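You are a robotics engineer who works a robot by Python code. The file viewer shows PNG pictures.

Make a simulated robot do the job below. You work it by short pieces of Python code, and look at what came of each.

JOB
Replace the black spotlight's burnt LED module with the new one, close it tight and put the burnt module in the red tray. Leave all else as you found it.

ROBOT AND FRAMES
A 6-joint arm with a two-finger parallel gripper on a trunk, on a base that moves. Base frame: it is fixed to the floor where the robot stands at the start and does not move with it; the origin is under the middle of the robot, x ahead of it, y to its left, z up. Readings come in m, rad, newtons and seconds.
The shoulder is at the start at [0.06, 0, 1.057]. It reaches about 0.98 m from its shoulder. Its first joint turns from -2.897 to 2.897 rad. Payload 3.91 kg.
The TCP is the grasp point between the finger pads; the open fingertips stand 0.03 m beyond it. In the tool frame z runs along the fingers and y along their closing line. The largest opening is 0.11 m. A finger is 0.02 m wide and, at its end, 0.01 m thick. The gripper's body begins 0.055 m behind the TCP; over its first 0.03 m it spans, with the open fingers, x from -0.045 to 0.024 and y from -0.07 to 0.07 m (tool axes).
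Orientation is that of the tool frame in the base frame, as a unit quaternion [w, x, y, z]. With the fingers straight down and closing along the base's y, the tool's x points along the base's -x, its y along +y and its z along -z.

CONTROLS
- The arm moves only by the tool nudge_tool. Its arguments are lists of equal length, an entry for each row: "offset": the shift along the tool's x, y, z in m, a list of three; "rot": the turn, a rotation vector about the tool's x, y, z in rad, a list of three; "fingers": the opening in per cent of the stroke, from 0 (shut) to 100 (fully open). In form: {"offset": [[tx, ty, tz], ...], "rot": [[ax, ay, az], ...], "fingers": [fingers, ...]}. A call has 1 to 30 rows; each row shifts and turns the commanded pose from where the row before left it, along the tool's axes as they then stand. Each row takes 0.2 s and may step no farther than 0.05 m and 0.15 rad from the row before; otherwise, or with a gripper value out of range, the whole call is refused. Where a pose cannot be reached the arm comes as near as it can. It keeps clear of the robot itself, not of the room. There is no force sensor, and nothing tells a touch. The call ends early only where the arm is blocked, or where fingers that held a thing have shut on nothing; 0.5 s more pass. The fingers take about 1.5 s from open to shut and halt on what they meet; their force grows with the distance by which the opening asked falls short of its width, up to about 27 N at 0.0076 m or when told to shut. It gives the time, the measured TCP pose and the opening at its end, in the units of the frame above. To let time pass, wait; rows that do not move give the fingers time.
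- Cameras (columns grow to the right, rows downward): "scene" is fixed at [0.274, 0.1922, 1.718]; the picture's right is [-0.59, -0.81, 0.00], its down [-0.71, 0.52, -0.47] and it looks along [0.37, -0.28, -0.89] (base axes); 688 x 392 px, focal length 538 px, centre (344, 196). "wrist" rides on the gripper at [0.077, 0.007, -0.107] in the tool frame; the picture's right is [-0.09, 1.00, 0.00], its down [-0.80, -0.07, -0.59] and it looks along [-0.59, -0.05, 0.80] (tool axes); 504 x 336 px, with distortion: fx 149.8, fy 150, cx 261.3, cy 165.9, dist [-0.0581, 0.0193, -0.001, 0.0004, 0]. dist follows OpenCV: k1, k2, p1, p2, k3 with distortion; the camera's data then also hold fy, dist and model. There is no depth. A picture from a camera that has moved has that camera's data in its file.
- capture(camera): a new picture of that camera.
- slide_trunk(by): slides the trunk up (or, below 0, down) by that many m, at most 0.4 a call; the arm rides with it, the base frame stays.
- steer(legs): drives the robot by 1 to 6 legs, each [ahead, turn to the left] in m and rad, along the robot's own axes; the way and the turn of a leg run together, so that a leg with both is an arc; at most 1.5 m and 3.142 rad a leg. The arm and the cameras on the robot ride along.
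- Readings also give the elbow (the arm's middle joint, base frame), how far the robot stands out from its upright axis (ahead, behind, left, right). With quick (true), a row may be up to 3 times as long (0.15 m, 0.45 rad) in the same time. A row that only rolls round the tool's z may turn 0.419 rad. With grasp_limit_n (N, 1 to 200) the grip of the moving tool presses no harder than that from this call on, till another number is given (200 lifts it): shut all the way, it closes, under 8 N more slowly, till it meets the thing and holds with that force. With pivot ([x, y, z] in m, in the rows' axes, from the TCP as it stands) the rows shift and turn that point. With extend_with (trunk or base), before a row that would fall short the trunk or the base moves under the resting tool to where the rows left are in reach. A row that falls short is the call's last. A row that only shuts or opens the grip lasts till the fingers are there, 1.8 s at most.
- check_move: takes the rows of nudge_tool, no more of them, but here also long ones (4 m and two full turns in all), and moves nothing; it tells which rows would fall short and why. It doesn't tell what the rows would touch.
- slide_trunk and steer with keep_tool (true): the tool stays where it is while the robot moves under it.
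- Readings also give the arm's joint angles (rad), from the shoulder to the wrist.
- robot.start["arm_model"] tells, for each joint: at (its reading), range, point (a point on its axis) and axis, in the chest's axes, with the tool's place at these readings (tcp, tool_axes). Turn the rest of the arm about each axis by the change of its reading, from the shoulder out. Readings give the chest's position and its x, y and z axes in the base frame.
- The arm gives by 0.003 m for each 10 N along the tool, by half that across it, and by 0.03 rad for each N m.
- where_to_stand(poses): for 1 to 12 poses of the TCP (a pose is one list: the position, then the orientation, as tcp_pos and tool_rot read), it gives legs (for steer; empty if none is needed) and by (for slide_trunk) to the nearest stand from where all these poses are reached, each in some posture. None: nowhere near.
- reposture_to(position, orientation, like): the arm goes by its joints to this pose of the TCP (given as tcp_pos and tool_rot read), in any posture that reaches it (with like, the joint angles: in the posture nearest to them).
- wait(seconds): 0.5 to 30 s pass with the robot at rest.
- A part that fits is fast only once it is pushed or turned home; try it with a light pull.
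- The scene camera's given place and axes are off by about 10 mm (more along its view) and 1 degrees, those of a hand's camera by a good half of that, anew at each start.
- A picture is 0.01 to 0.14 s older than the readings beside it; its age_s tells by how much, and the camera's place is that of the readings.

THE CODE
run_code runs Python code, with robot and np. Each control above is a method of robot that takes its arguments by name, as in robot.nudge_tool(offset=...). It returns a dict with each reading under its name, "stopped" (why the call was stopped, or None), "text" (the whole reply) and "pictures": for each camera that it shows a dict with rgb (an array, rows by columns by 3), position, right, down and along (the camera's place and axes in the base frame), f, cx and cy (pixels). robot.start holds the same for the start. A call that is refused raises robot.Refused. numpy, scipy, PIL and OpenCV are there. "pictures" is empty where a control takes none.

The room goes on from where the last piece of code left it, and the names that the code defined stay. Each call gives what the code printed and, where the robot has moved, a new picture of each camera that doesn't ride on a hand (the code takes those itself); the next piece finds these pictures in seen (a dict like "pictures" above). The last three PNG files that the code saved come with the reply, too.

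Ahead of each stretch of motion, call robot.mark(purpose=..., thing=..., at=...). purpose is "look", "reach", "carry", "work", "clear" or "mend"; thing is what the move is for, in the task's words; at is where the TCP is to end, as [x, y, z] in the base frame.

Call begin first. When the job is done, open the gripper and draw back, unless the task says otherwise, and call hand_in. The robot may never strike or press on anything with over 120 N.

Request:
begin()

```text
The code runs in /workdir/runs/start0.
time: 0.0
tcp_pos: [0.2883, -0.2288, 1.0613]
tool_rot: [0.0, 0.0, 1.0, 0.0]
opening: 0.1101
joint angles: [0.789, -0.086, 0.0, 2.3, 0.0, 0.927, -0.789]
elbow: [0.0644, -0.0025, 1.4602]
trunk travel left (down, up): [-0.482, 0.128]
robot x, y, heading: [0.0016, 0.0015, -0.003]
stands out: [0.346, 0.26, 0.263, 0.298]
chest position: [-0.0003, -0.0003, 1.0569]
chest axes: [[1.0, 0.0, 0.0], [0.0, 1.0, 0.0], [0.0, 0.0, 1.0]]
at 0 s; pictures: scene
```

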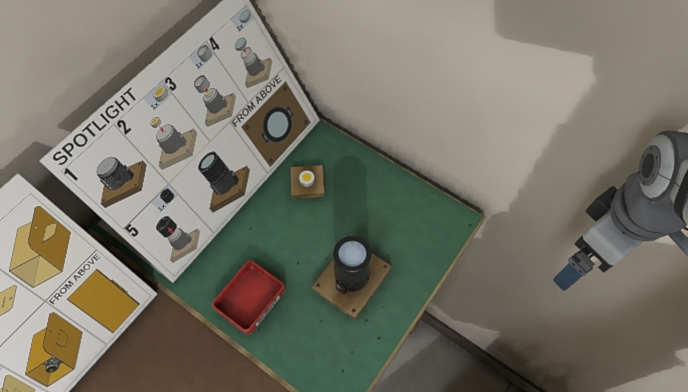

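```python
from PIL import Image
import cv2
print(robot.start.keys())
print(robot.start['text'])
print(robot.start['arm_model'])
s=robot.capture(camera='scene')
p=s['pictures']['scene']
print({k:v for k,v in p.items() if k!='rgb'})
im=Image.fromarray(p['rgb'])
im.crop((30,0,340,290)).resize((1240,1160),Image.LANCZOS).save('a.png')
im.crop((200,140,420,350)).resize((1100,1050),Image.LANCZOS).save('b.png')
w=robot.capture(camera='wrist')['pictures']['wrist']
print({k:v for k,v in w.items() if k!='rgb'})
Image.fromarray(w['rgb']).resize((1008,672),Image.LANCZOS).save('c.png')
```

```text
dict_keys(['stopped', 'text', 'time', 'tcp_pos', 'tool_rot', 'opening', 'joint angles', 'elbow', 'trunk travel left (down, up)', 'robot x, y, heading', 'stands out', 'chest position', 'chest axes', 'pictures', 'arm_model'])
time: 0.0
tcp_pos: [0.2883, -0.2288, 1.0613]
tool_rot: [0.0, 0.0, 1.0, 0.0]
opening: 0.1101
joint angles: [0.789, -0.086, 0.0, 2.3, 0.0, 0.927, -0.789]
elbow: [0.0644, -0.0025, 1.4602]
trunk travel left (down, up): [-0.482, 0.128]
robot x, y, heading: [0.0016, 0.0015, -0.003]
stands out: [0.346, 0.26, 0.263, 0.298]
chest position: [-0.0003, -0.0003, 1.0569]
chest axes: [[1.0, 0.0, 0.0], [0.0, 1.0, 0.0], [0.0, 0.0, 1.0]]
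{'at': [0.78802, -0.08535, 0.0, 2.30069, -0.00017, 0.92625, -0.78802], 'range': [[-2.86234, 2.86234], [-1.46608, 2.05949], [0.0, 0.0], [0.03491, 2.56563], [-2.86234, 2.86234], [-2.00713, 2.00713], [-3.00197, 3.00197]], 'point': [[0.06, 0.0, -0.1598], [0.06, 0.0, 0.0002], [0.0528, 0.0072, 0.1197], [0.0625, -0.0025, 0.4019], [0.1453, -0.0857, 0.361], [0.2871, -0.2283, 0.2098], [0.2871, -0.2283, 0.1398]], 'axis': [[0.0, 0.0, -1.0], [0.709, 0.7052, 0.0], [0.0, 0.0, 0.0], [0.709, 0.7052, 0.0], [0.5637, -0.5668, -0.6008], [0.709, 0.7052, -0.0001], [0.0, 0.0, -1.0]], 'slides': [False, False, False, False, False, False, False], 'tcp': [0.2871, -0.2283, 0.0048], 'tool_axes': [[-1.0, 0.0, 0.0], [0.0, 1.0, 0.0], [0.0, 0.0, -1.0]]}
{'position': array([0.274 , 0.1922, 1.718 ]), 'right': array([-0.5921, -0.8059,  0.    ]), 'down': array([-0.7134,  0.5241, -0.4652]), 'along': array([ 0.3749, -0.2754, -0.8852]), 'f': 538.5, 'cx': 344.0, 'cy': 196.0, 'age_s': 0.112}
{'position': array([ 0.2106, -0.2208,  1.1682]), 'right': array([ 0.0881,  0.9961, -0.0015]), 'down': array([ 0.8017, -0.07  ,  0.5935]), 'along': array([ 0.5911, -0.0535, -0.8048]), 'f': 149.8, 'cx': 261.3, 'cy': 165.9, 'fy': 150.0, 'dist': array([-0.0581,  0.0193, -0.001 ,  0.0004,  0.    ]), 'model': 'radial', 'age_s': 0.114}
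at 0 s; pictures: a.png, b.png, c.png
```

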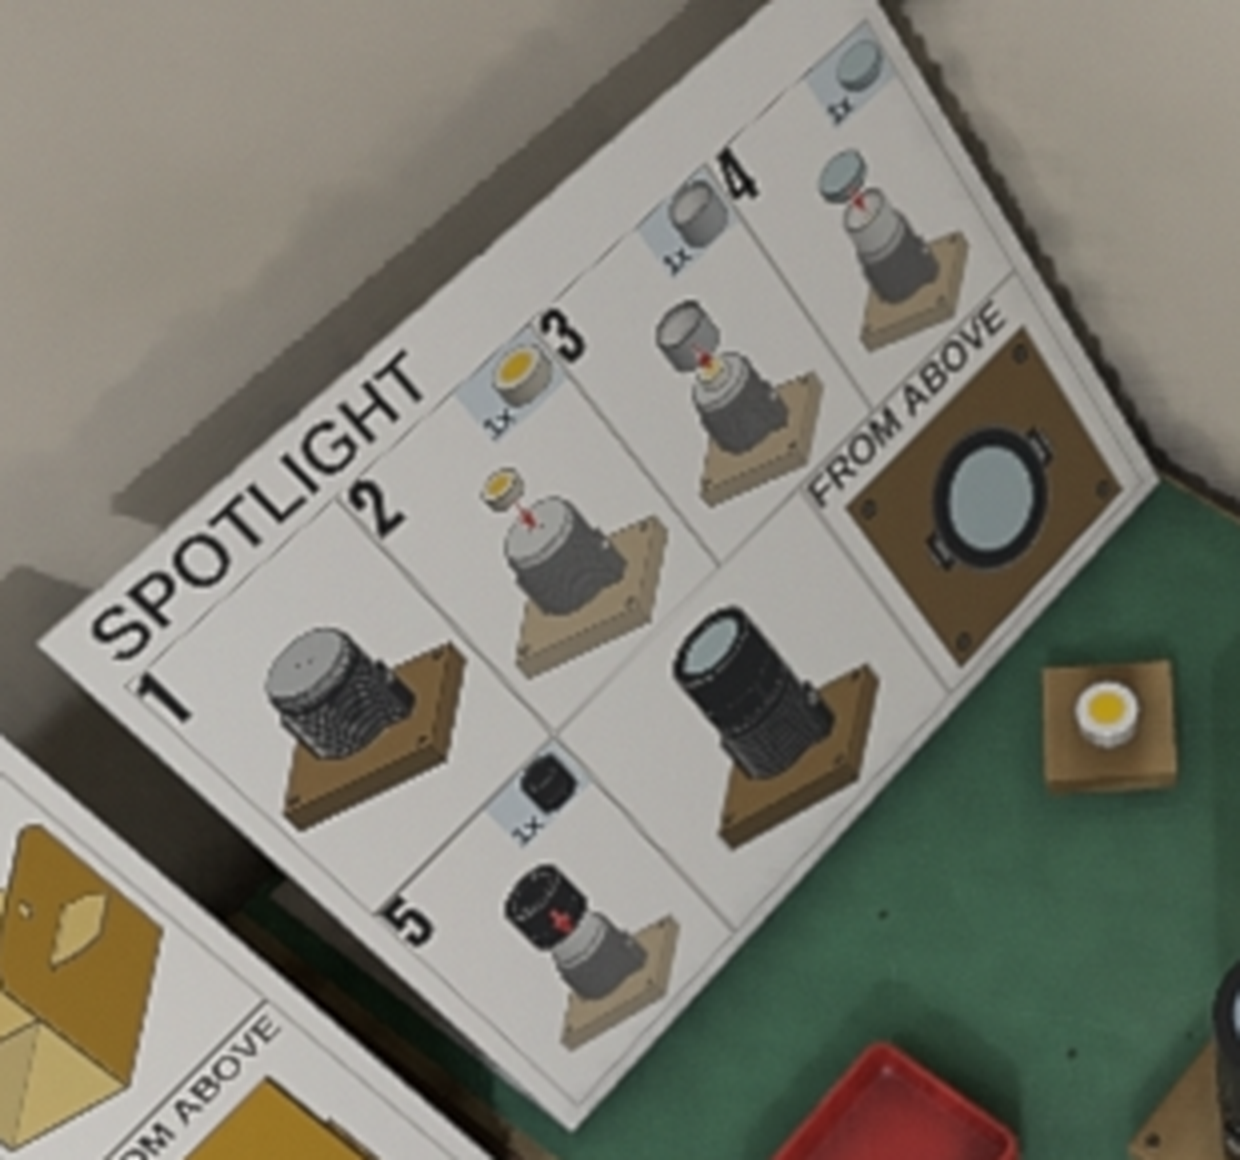

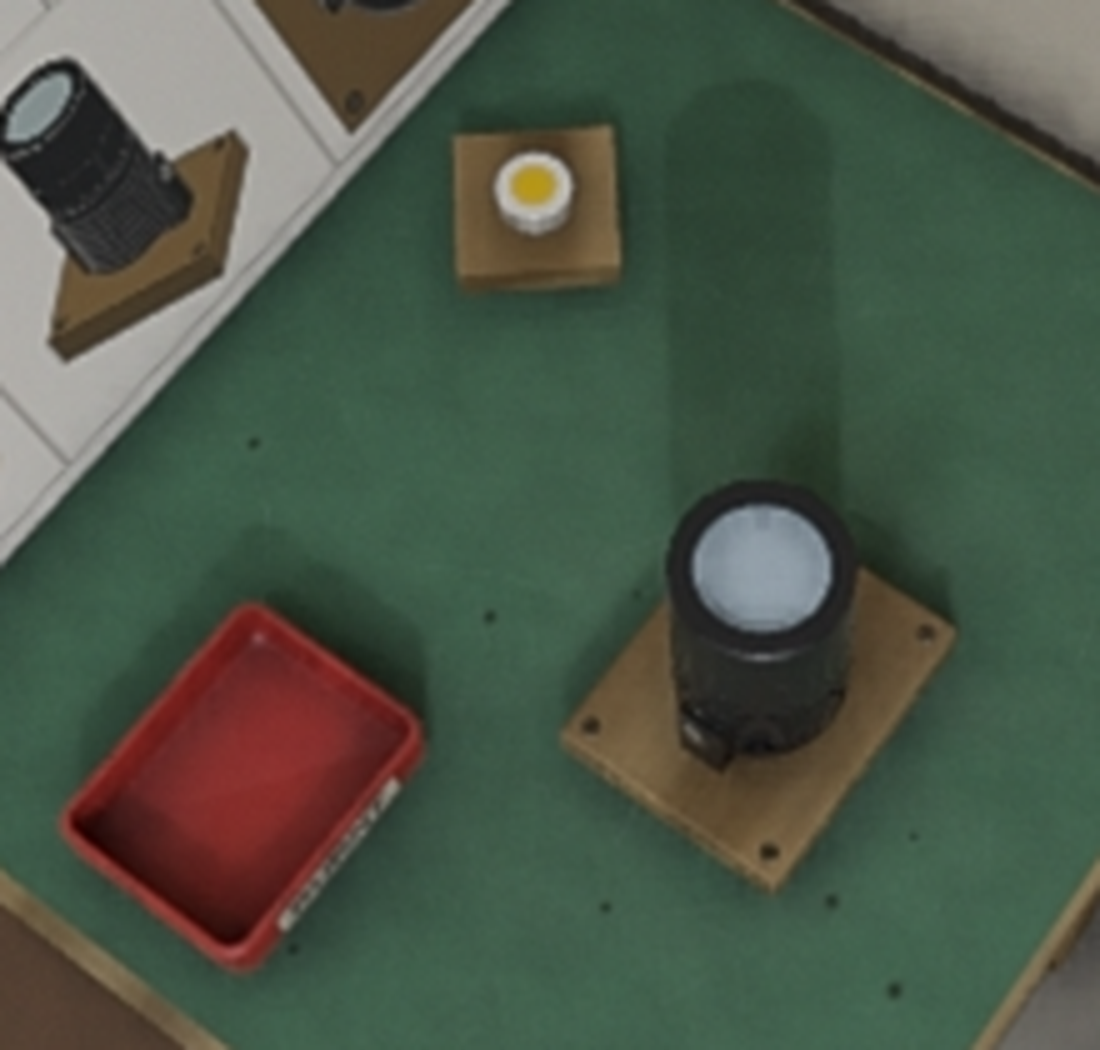

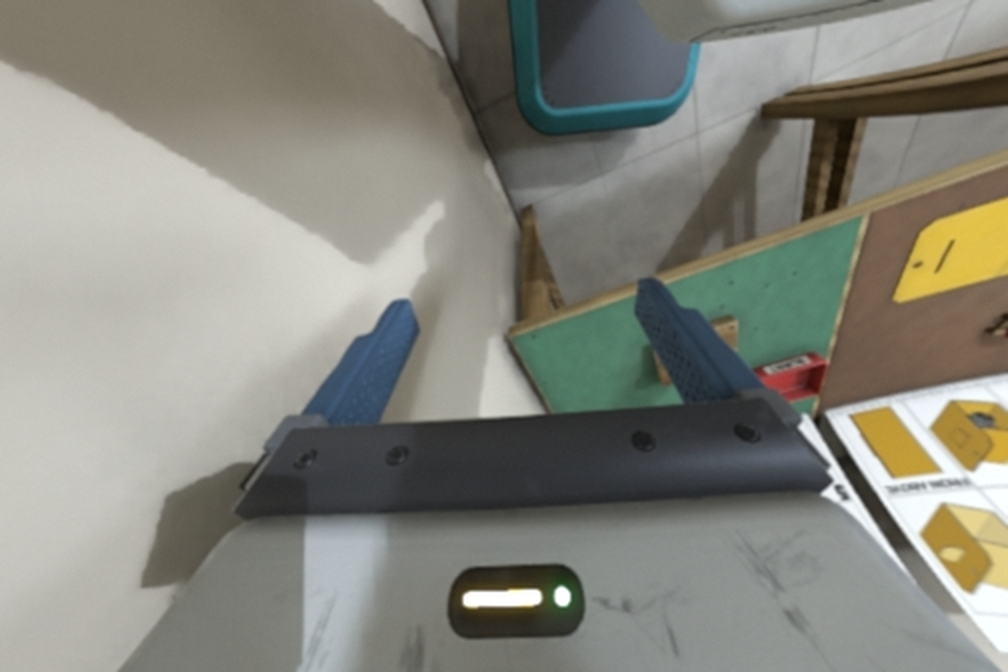

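```python
from scipy.spatial.transform import Rotation as Rot
def ray(p,u,v):
    if 'dist' in p and p.get('dist') is not None:
        K=np.array([[p['f'],0,p['cx']],[0,p.get('fy',p['f']),p['cy']],[0,0,1]])
        xy=cv2.undistortPointsIter(np.array([[[u,v]]],float),K,np.array(p['dist'],float),None,None,(cv2.TERM_CRITERIA_COUNT|cv2.TERM_CRITERIA_EPS,100,1e-9))[0,0]
    else:
        xy=np.array([(u-p['cx'])/p['f'],(v-p['cy'])/p['f']])
    d=xy[0]*np.array(p['right'])+xy[1]*np.array(p['down'])+np.array(p['along'])
    return np.array(p['position']),d/np.linalg.norm(d)
def proj(p,X):
    X=np.atleast_2d(X)-np.array(p['position'])
    c=np.stack([X@np.array(p['right']),X@np.array(p['down']),X@np.array(p['along'])],1)
    x=c[:,0]/c[:,2];y=c[:,1]/c[:,2]
    if p.get('dist') is not None:
        k1,k2,p1,p2,k3=p['dist'];r2=x*x+y*y
        g=1+k1*r2+k2*r2*r2+k3*r2**3
        x,y=x*g+2*p1*x*y+p2*(r2+2*x*x),y*g+p1*(r2+2*y*y)+2*p2*x*y
    return np.stack([p['cx']+p['f']*x,p['cy']+p.get('fy',p['f'])*y],1)
def onz(p,u,v,z):
    o,d=ray(p,u,v);return o+d*(z-o[2])/d[2]
def tri(rs):
    A=np.zeros((3,3));b=np.zeros(3)
    for o,d in rs:
        M=np.eye(3)-np.outer(d,d);A+=M;b+=M@o
    X=np.linalg.solve(A,b)
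    return X,[np.linalg.norm((np.eye(3)-np.outer(d,d))@(X-o)) for o,d in rs]
def zoom(p,box,k,name,grid=10,gain=1.0,gamma=1.0):
    from PIL import ImageDraw
    rgb=p['rgb'] if isinstance(p,dict) else p
    a=np.clip((rgb/255.*gain),0,1)**gamma*255
    im=Image.fromarray(a.astype(np.uint8)).crop(box).resize(((box[2]-box[0])*k,(box[3]-box[1])*k),Image.BICUBIC)
    d=ImageDraw.Draw(im)
    if grid:
        for x in range((box[0]//grid+1)*grid,box[2],grid):
            X=(x-box[0]+.5)*k; d.line([X,0,X,8],fill=(255,255,0)); d.text((X+2,8),str(x),fill=(255,255,0))
        for y in range((box[1]//grid+1)*grid,box[3],grid):
            Y=(y-box[1]+.5)*k; d.line([0,Y,8,Y],fill=(255,255,0)); d.text((10,Y-5),str(y),fill=(255,255,0))
    if name: im.save(name)
    return im
np.set_printoptions(precision=4,suppress=True)
S0=p;W0=w
print(tri([ray(S0,484,213),ray(W0,253,167.5)]))
zoom(S0,(300,220,400,330),10,'a.png',gamma=.7)
zoom(W0,(240,90,450,220),6,'b.png')
zoom(S0,(85,70,245,270),7,'c.png',grid=0)
```

```text
(array([ 0.4693, -0.2702,  0.8244]), [np.float64(0.00287806517208127), np.float64(0.0028780651720813175)])
at 0 s; pictures: a.png, b.png, c.png
```

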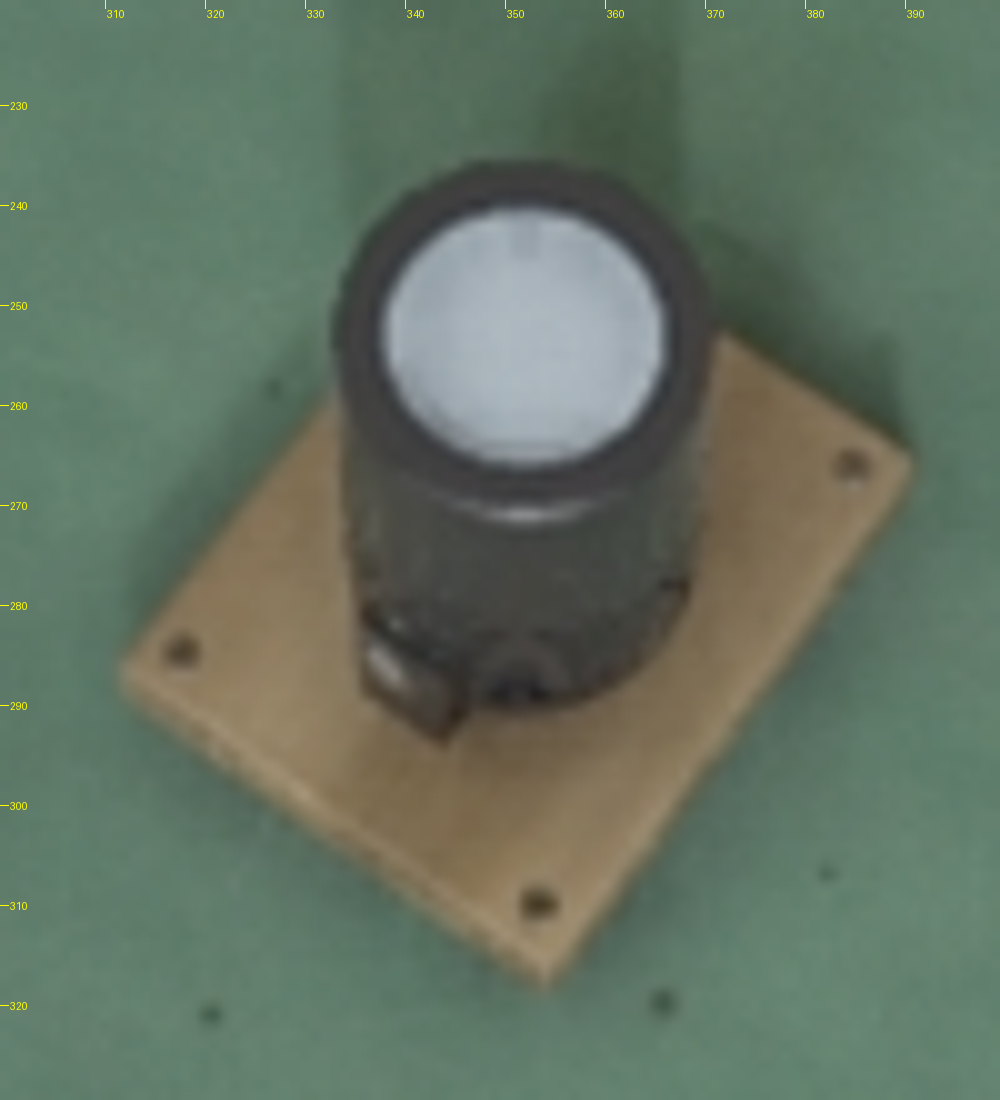

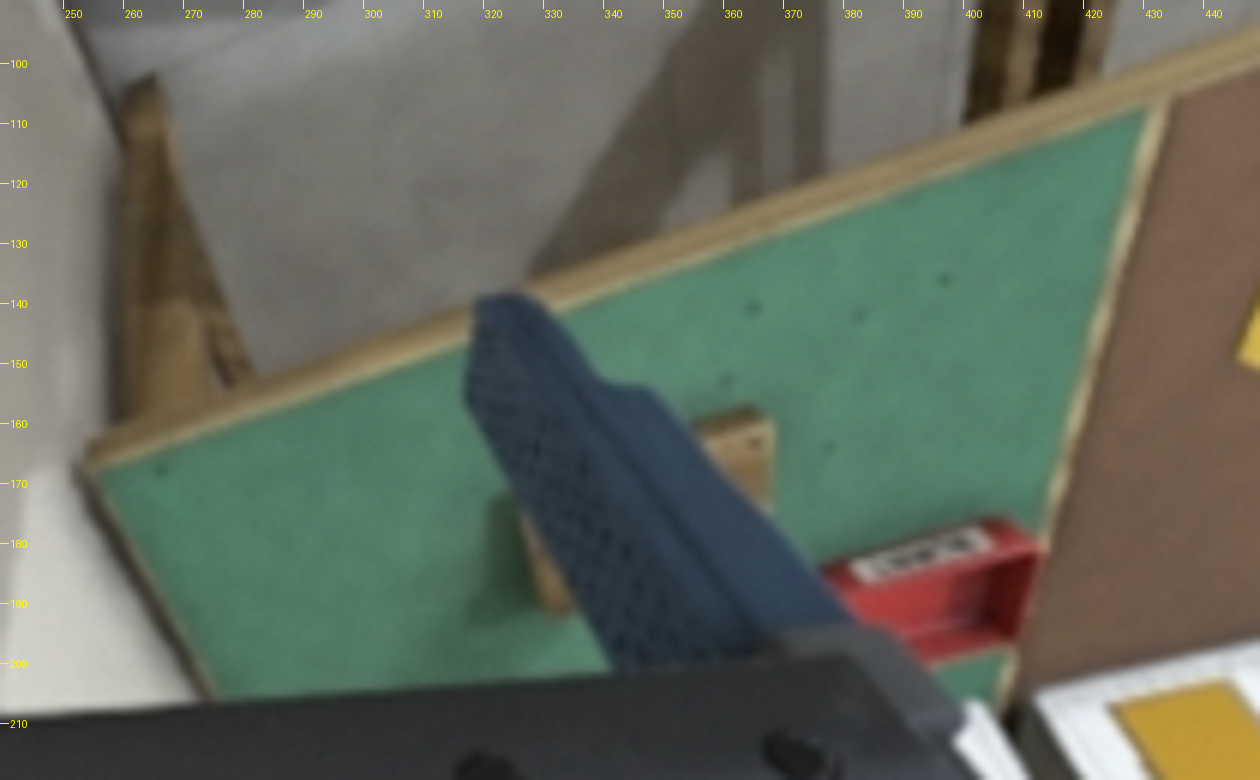

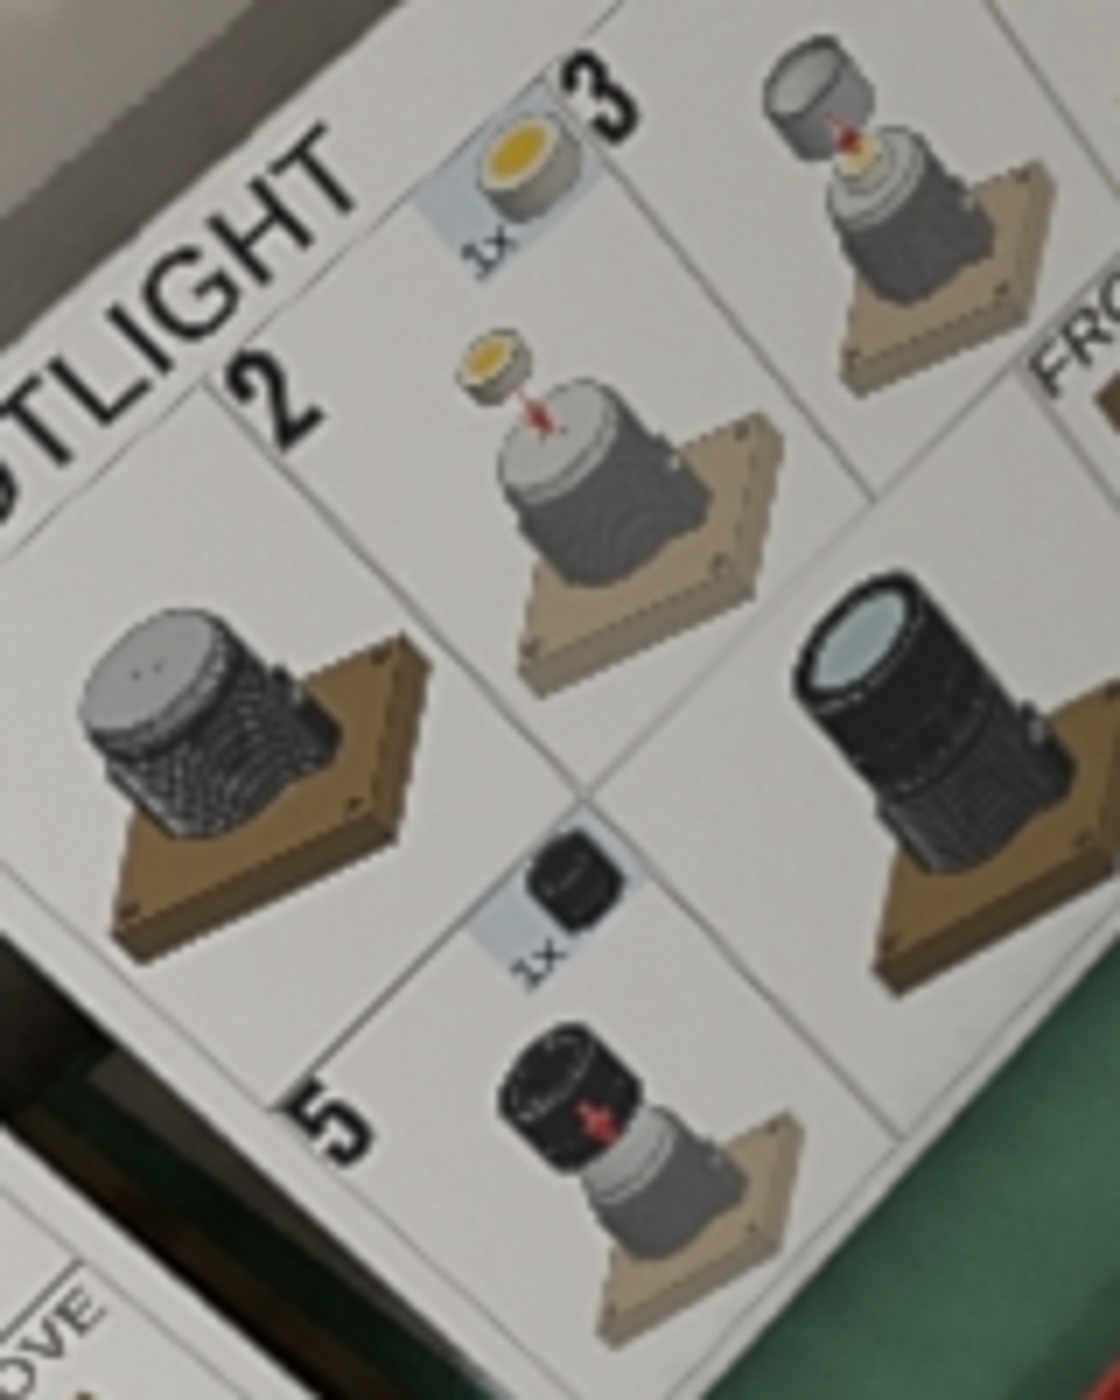

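```python
for a,b in [((365.8,319.7),(360.5,153)),((378.5,337.7),(365,140.5)),((320.5,321),(377.5,164)),((353.3,309.8),(365.3,163)),((353,366),(396.7,136))]:
    print(tri([ray(S0,*a),ray(W0,*b)]))
for n,uv,z in [('top',(351.8,253),0.93),('top',(351.8,253),0.91),('screw',(353.3,309.8),.83),('screw',(317.6,284.6),.83),('screw',(384.6,266),.83),('led',(306.4,176.7),.85),('tray',(249,297),.83),('bd',(173,282),.82),('bd',(320,120),.82)]:
    print(n,onz(S0,*uv,z))
src=np.float32([[39,160],[243,-10],[320,120],[173,282]]);dst=np.float32([[0,0],[1400,0],[1400,1000],[0,1000]])
acc=np.mean([robot.capture(camera='scene')['pictures']['scene']['rgb'].astype(float) for i in range(6)],0)
Image.fromarray(cv2.warpPerspective(acc.astype(np.uint8),cv2.getPerspectiveTransform(src,dst),(1400,1000),flags=cv2.INTER_LANCZOS4)).save('a.png')
zoom(S0,(140,100,500,392),4,'b.png',grid=20)
```

```text
(array([0.44  , 0.0251, 0.8313]), [np.float64(0.001307390533228105), np.float64(0.0013073905332281776)])
(array([0.4039, 0.0263, 0.8301]), [np.float64(0.0017274096051691308), np.float64(0.0017274096051690228)])
(array([0.4827, 0.087 , 0.8306]), [np.float64(0.001564949648179265), np.float64(0.0015649496481792223)])
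(array([0.4617, 0.0352, 0.8488]), [np.float64(0.0015485700327049967), np.float64(0.0015485700327050314)])
(array([0.3896, 0.0889, 0.8462]), [np.float64(0.0025904297772475827), np.float64(0.0025904297772476534)])
top [ 0.5192 -0.0031  0.93  ]
top [ 0.5255 -0.0081  0.91  ]
screw [0.4671 0.031  0.83  ]
screw [0.5386 0.054  0.83  ]
screw [ 0.497  -0.0595  0.83  ]
led [ 0.7155 -0.0456  0.85  ]
tray [0.5895 0.1603 0.83  ]
bd [0.6942 0.2523 0.82  ]
bd [ 0.824  -0.1513  0.82  ]
at 0 s; pictures: a.png, b.png
```

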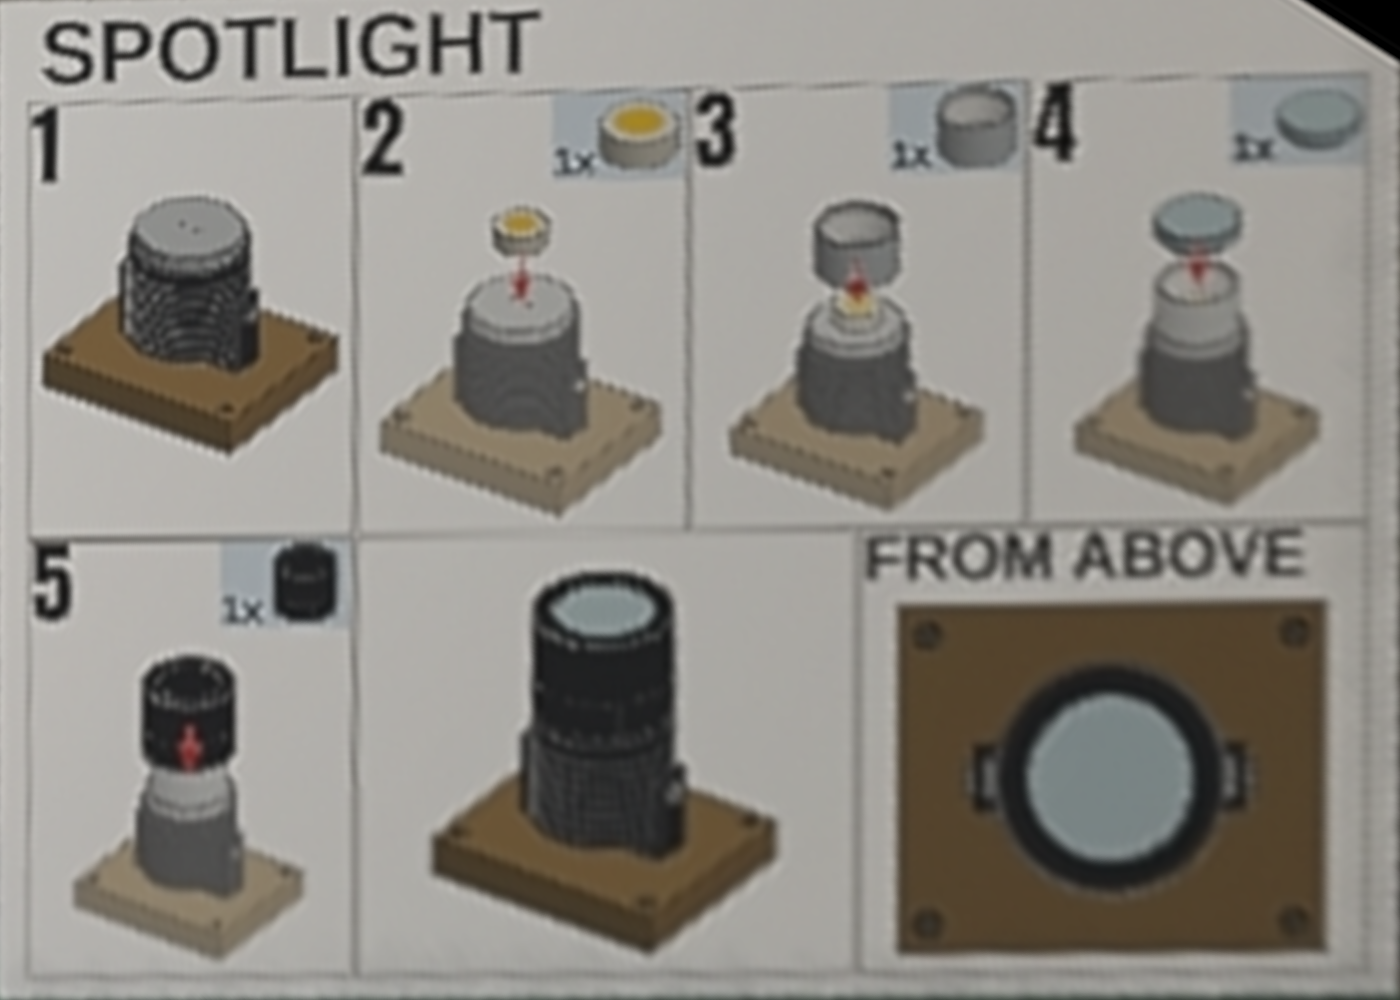

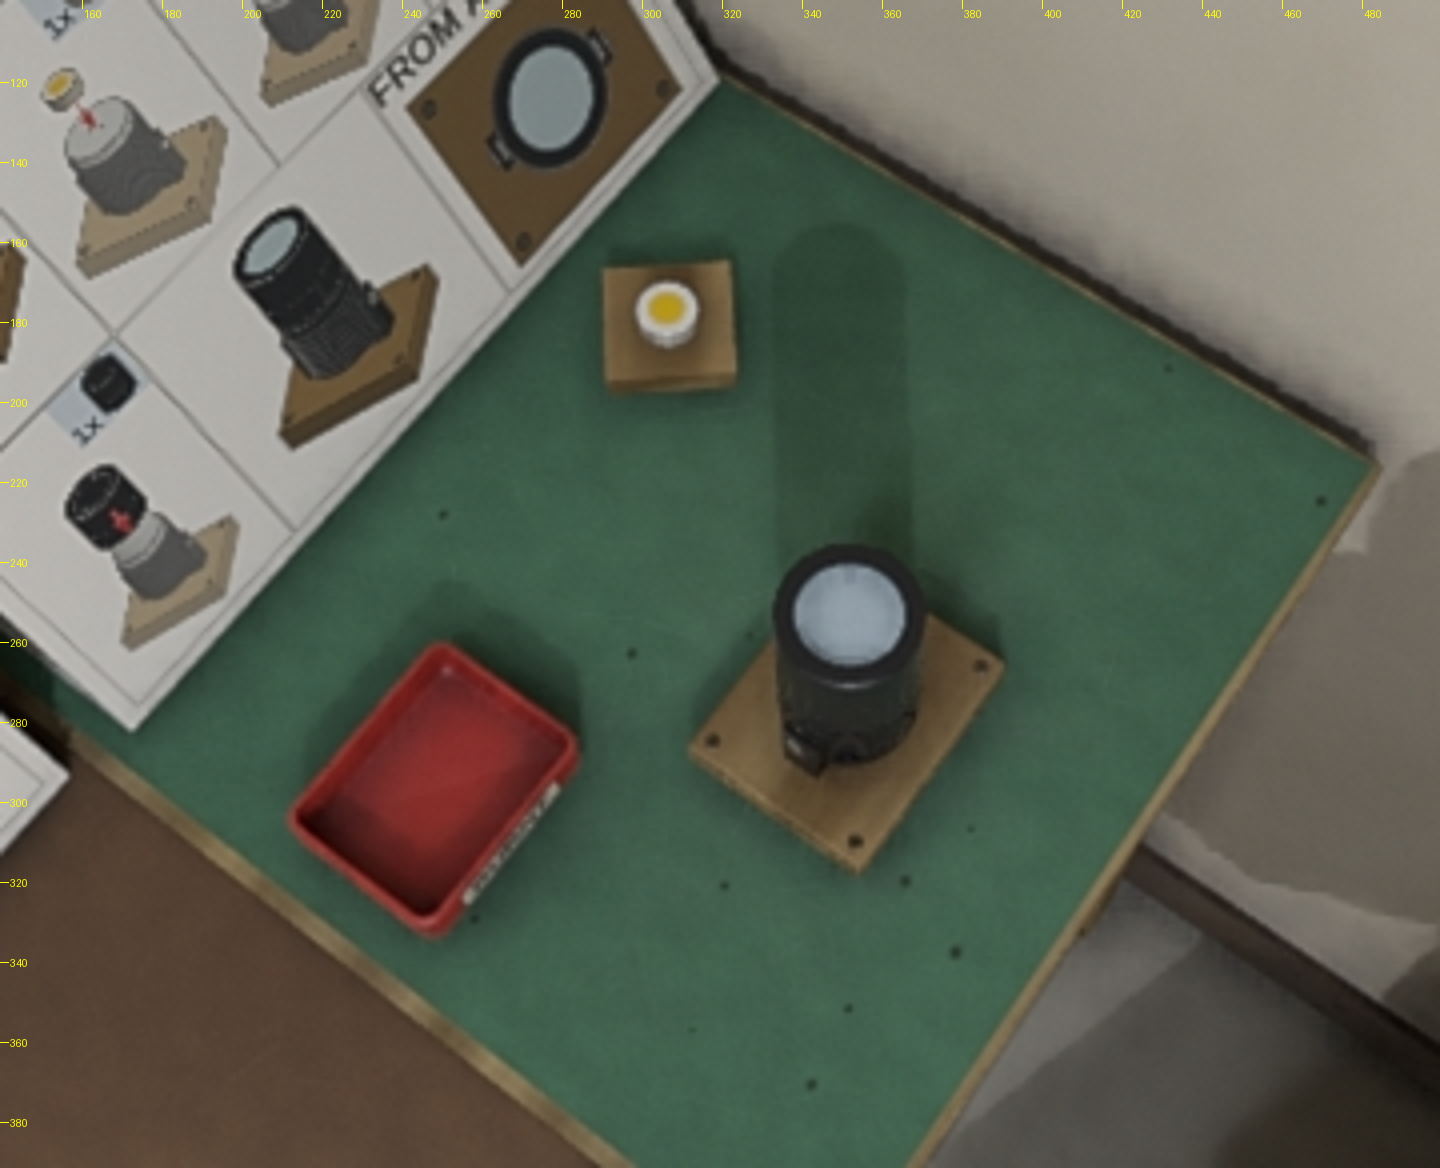

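```python
R0=np.diag([-1.,1,-1])
def Rz(a): return Rot.from_rotvec([0,0,a]).as_matrix()
def q2R(q): return Rot.from_quat([q[1],q[2],q[3],q[0]]).as_matrix()
class St: pass
st=St(); st.p=np.array([0.2876,-0.2284,1.0614]); st.yaw=0.0; st.f=100.0
LOG=[]; V={}
def mkrows(wps,step=0.035,rstep=0.14,ease=True):
    # wps: list of (pos,yaw,fingers); dense polyline -> rows
    P=[st.p.copy()];Y=[st.yaw];F=[st.f]
    for w in wps:
        P.append(np.array(w[0],float) if w[0] is not None else P[-1]);Y.append(w[1] if w[1] is not None else Y[-1]);F.append(w[2] if w[2] is not None else F[-1])
    P=np.array(P);Y=np.array(Y);F=np.array(F)
    steps=np.array([w[3] if len(w)>3 else step for w in wps])
    c=np.maximum(np.maximum(np.linalg.norm(np.diff(P,axis=0),axis=1)/steps,np.abs(np.diff(Y))/rstep),1e-6)
    pp=[P[0]];yy=[Y[0]];ff=[F[0]]
    for i in range(len(c)):
        n=int(np.ceil(c[i]-1e-9))
        for k in range(1,n+1):
            t=k/n
            pp.append(P[i]+t*(P[i+1]-P[i]));yy.append(Y[i]+t*(Y[i+1]-Y[i]));ff.append(F[i]+t*(F[i+1]-F[i]))
    off=[];rot=[];fin=[]
    for i in range(1,len(pp)):
        R=Rz(yy[i-1])@R0
        off.append([float(x) for x in R.T@(pp[i]-pp[i-1])]);rot.append([0.,0.,float(-(yy[i]-yy[i-1]))]);fin.append(float(ff[i]))
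    return dict(offset=off,rot=rot,fingers=fin),(pp,yy,ff)
def yawof(r,near):
    M=q2R(r['tool_rot'])@R0.T
    a=np.arctan2(M[1,0],M[0,0]);a+=2*np.pi*np.round((near-a)/2/np.pi)
    return a,M[:2,2]
def rep(r):
    a,t=yawof(r,st.yaw)
    print('t',r['time'],'stop',r['stopped'],'cmd',st.p,round(st.yaw,3),'err mm',np.round((np.array(r['tcp_pos'])-st.p)*1000,1),'dyaw',round(a-st.yaw,4),'tilt',t,'open',r['opening'],'q',r['joint angles'],'chest',r['chest position'][2])
def go(wps,step=0.035,rstep=0.14,check=False,**kw):
    rows,(pp,yy,ff)=mkrows(wps,step,rstep)
    n=len(rows['fingers'])
    if check:
        print(n,robot.check_move(**{k:v[:30] for k,v in rows.items()})['text']);return
    for i in range(0,n,30):
        r=robot.nudge_tool(**{k:v[i:i+30] for k,v in rows.items()},**kw)
        j=min(n,i+30)
        st.p=pp[j].copy();st.yaw=yy[j];st.f=ff[j];st.r=r
        LOG.append((st.p.copy(),st.yaw,{k:v for k,v in r.items() if k!='pictures'}))
        rep(r)
        if r['stopped']: print(r['text']);break
    return r
def snap(name):
    r=robot.capture(camera='wrist');w=r['pictures']['wrist']
    ims=[w['rgb'].astype(float)]+[robot.capture(camera='wrist')['pictures']['wrist']['rgb'].astype(float) for i in range(2)]
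    w=dict(w);w['rgb']=np.clip(np.mean(ims,0)+.5,0,255).astype(np.uint8)
    w['cmd']=(st.p.copy(),st.yaw);w['read']={k:v for k,v in r.items() if k!='pictures'}
    w['scene']=robot.capture(camera='scene')['pictures']['scene']
    V[name]=w;return w
w=snap('w0');print(w['read'])
go([([0.42,-0.09,1.05],-0.35,100),([0.49,-0.02,1.03],-1.5,100),([0.511,0.002,1.01],-2.9,100)],check=True)
robot.mark(purpose='reach',thing="spotlight's cap",at=[0.511,0.002,0.945])
r=go([([0.43,-0.08,1.045],-0.35,100)])
print(r['text'])
w=snap('w1')
zoom(w,(0,0,504,336),3,'a.png',grid=20)
```

```text
{'stopped': None, 'text': 'taken', 'taken': ''}
25 every row is in reach
t 1.7 stop None cmd [ 0.43  -0.08   1.045] -0.35 err mm [-0.3  0.3  0.4] dyaw 0.0003 tilt [0.0086 0.0025] open 0.1101 q [0.209, 0.075, 0.0, 2.178, -0.007, 0.895, 0.145] chest 1.0569
time: 1.7
tcp_pos: [0.4297, -0.0797, 1.0454]
tool_rot: [-0.004, 0.174, 0.985, -0.002]
opening: 0.1101
joint angles: [0.209, 0.075, 0.0, 2.178, -0.007, 0.895, 0.145]
elbow: [0.1241, -0.0161, 1.4536]
joints allow a turn about the tool's z of: [2.793, -3.142]
trunk travel left (down, up): [-0.482, 0.128]
robot x, y, heading: [0.0016, 0.0015, -0.003]
stands out: [0.482, 0.26, 0.263, 0.263]
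chest position: [-0.0006, -0.0004, 1.0569]
chest axes: [[1.0, 0.0, 0.0003], [0.0, 1.0, 0.0001], [-0.0003, -0.0001, 1.0]]
at 2 s; pictures: scene, a.png
```

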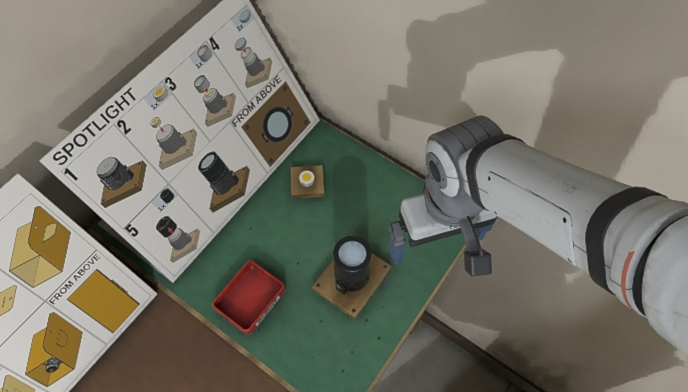

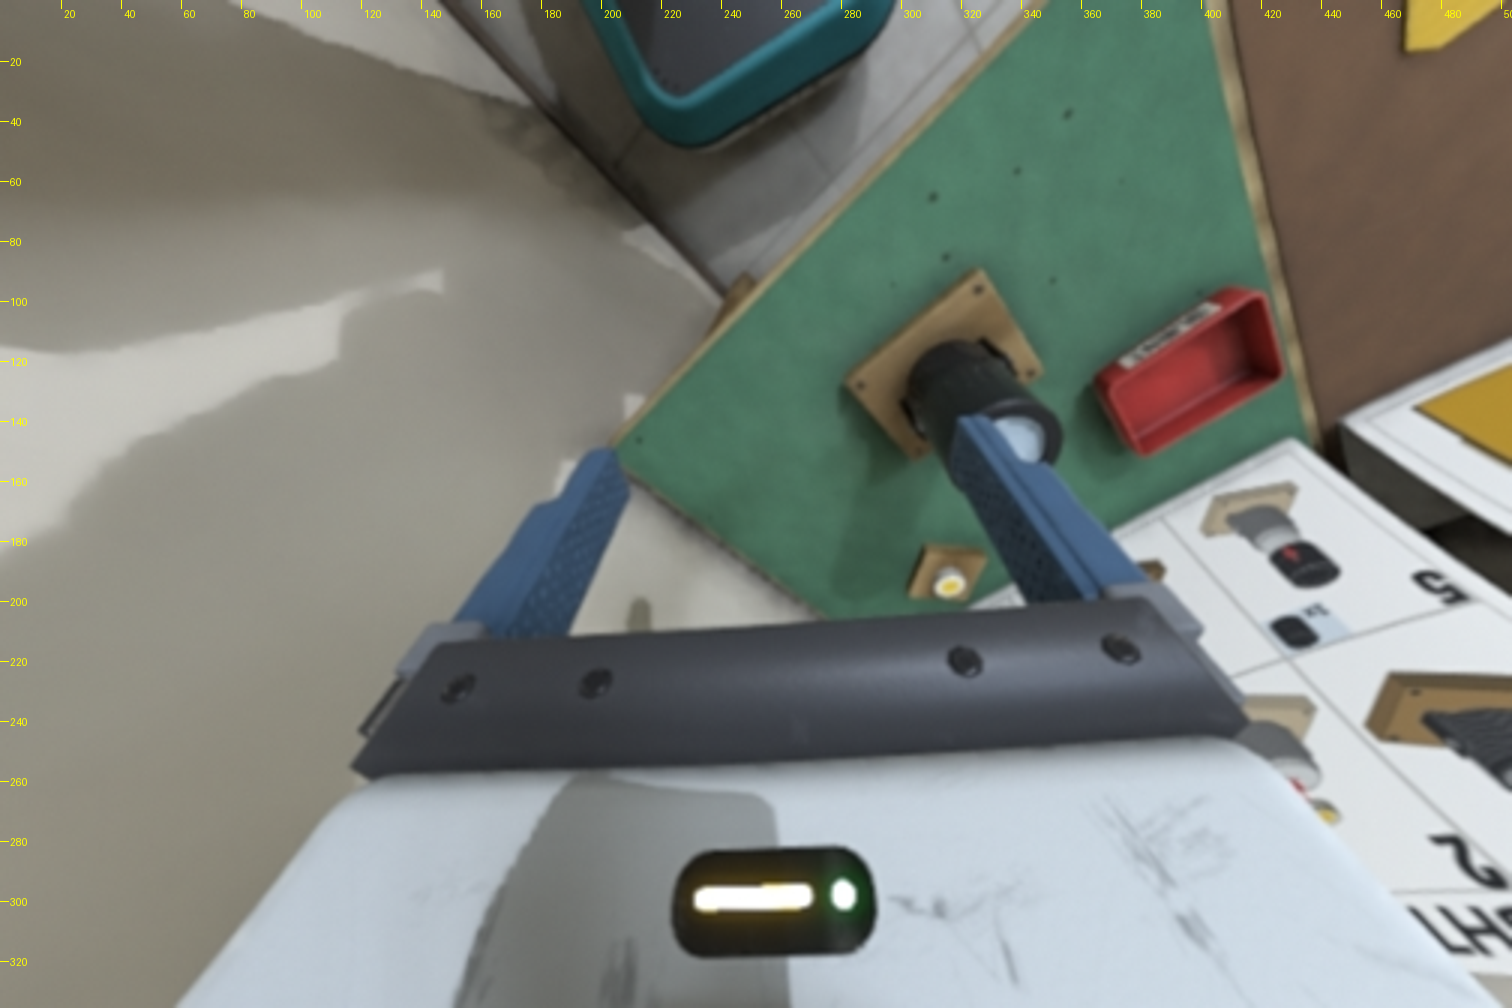

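```python
V['w0']['read']={k:v for k,v in robot.start.items() if k!='pictures'}
V['w1']['read']=LOG[-1][2]
def snap(name):
    r=robot.capture(camera='wrist');w=r['pictures']['wrist']
    ims=[w['rgb'].astype(float)]+[robot.capture(camera='wrist')['pictures']['wrist']['rgb'].astype(float) for i in range(2)]
    w=dict(w);w['rgb']=np.clip(np.mean(ims,0)+.5,0,255).astype(np.uint8)
    w['cmd']=(st.p.copy(),st.yaw);w['read']=LOG[-1][2]
    w['scene']=robot.capture(camera='scene')['pictures']['scene']
    V[name]=w;return w
X,e=tri([ray(S0,351.8,253),ray(V['w1'],339,145.5)]);print(X,e)
print(tri([ray(S0,306.4,176.7),ray(V['w1'],316.3,194.5)]))
if X[2]<0.965:
    r=go([([0.49,-0.02,1.03],-1.5,100)])
    w=snap('w2')
    zoom(w,(0,0,504,336),3,'a.png',grid=20)
```

```text
[0.5047 0.0084 0.9617] [np.float64(0.005486480123554141), np.float64(0.005486480123554294)]
(array([ 0.7095, -0.0412,  0.86  ]), [np.float64(0.0017169452035200427), np.float64(0.0017169452035200824)])
t 3.9 stop None cmd [ 0.49 -0.02  1.03] -1.5 err mm [-0.2  0.2  1.1] dyaw 0.0014 tilt [0.0056 0.003 ] open 0.1101 q [0.045, 0.209, 0.0, 2.047, -0.005, 0.888, 1.459] chest 1.0569
at 4 s; pictures: scene, a.png
```

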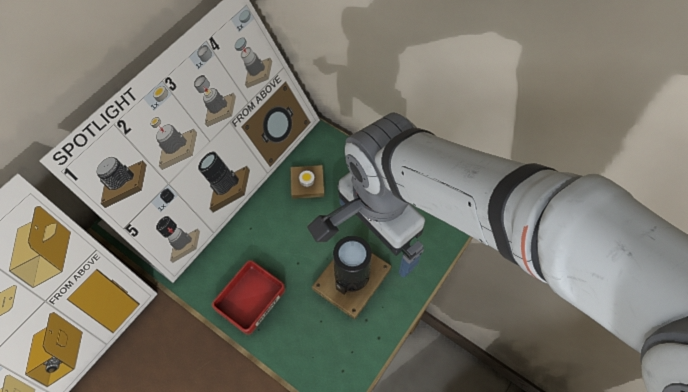

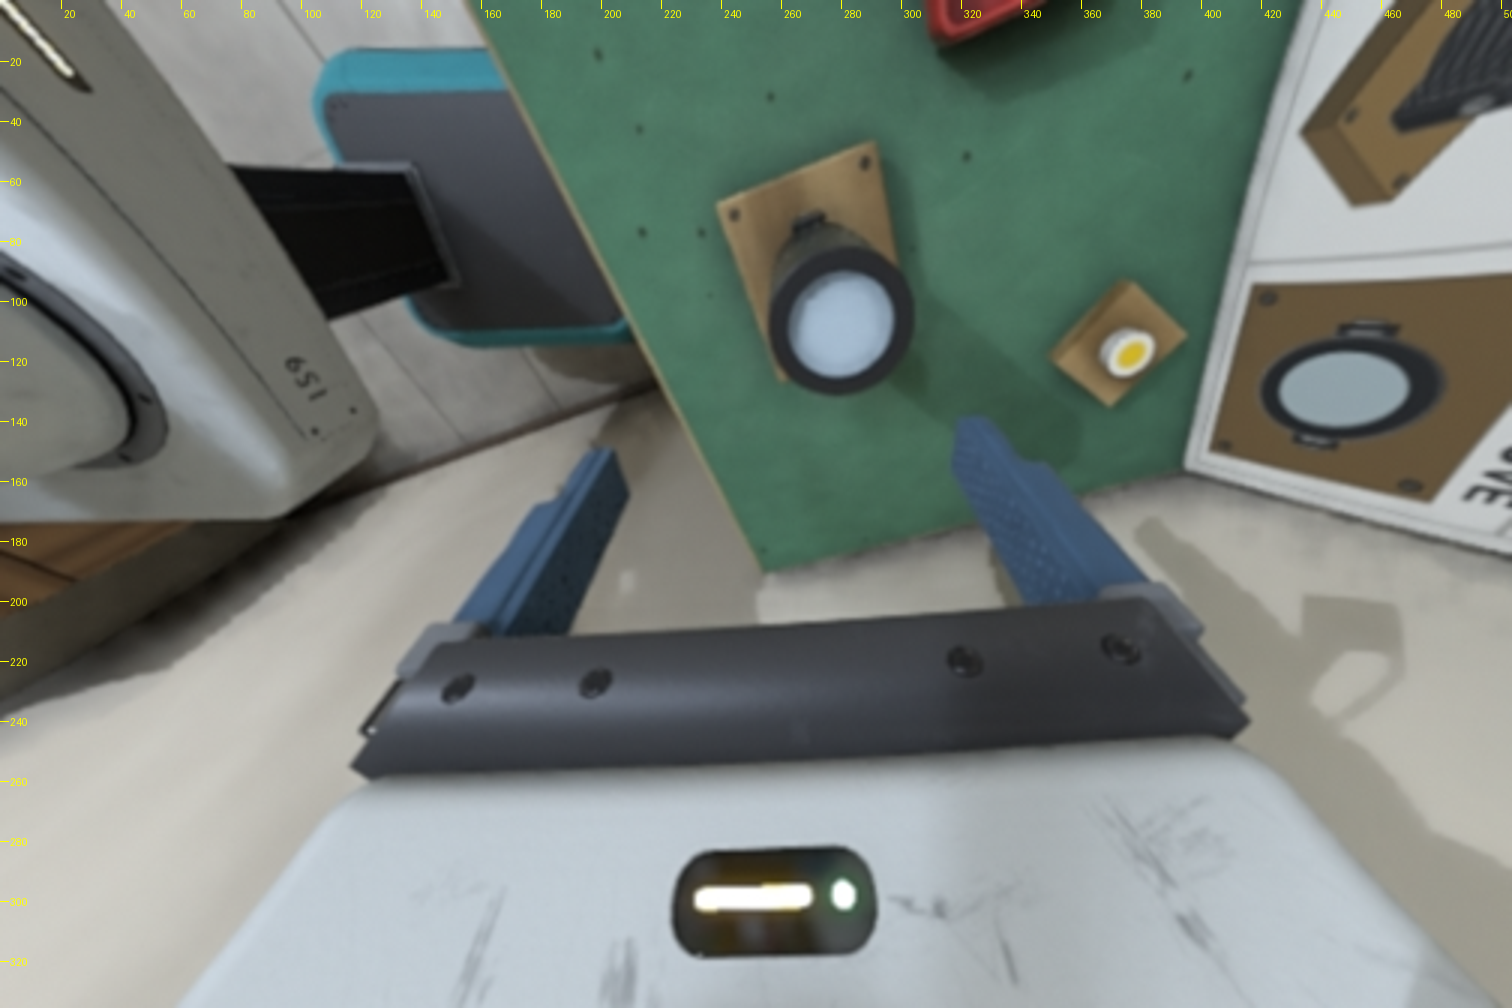

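```python
X,e=tri([ray(V['w2'],280,107.5),ray(V['w1'],339,145.5)]);print(X,e)
X2,e=tri([ray(V['w2'],280,107.5),ray(S0,351.8,253)]);print(X2,e)
r=go([([0.511,0.002,1.005],-2.9,100)])
w=snap('w3')
zoom(w,(0,0,504,336),3,'a.png',grid=20)
```

```text
[0.5095 0.0108 0.9528] [np.float64(0.004432529729162408), np.float64(0.00443252972916226)]
[0.5136 0.0033 0.9465] [np.float64(0.002246951263485047), np.float64(0.002246951263484999)]
t 6.4 stop None cmd [0.511 0.002 1.005] -2.9 err mm [-0.7 -0.8 -1.2] dyaw -0.0031 tilt [ 0.0022 -0.0017] open 0.1101 q [-0.003, 0.29, 0.0, 2.012, 0.002, 0.843, 2.904] chest 1.0569
at 6 s; pictures: scene, a.png
```

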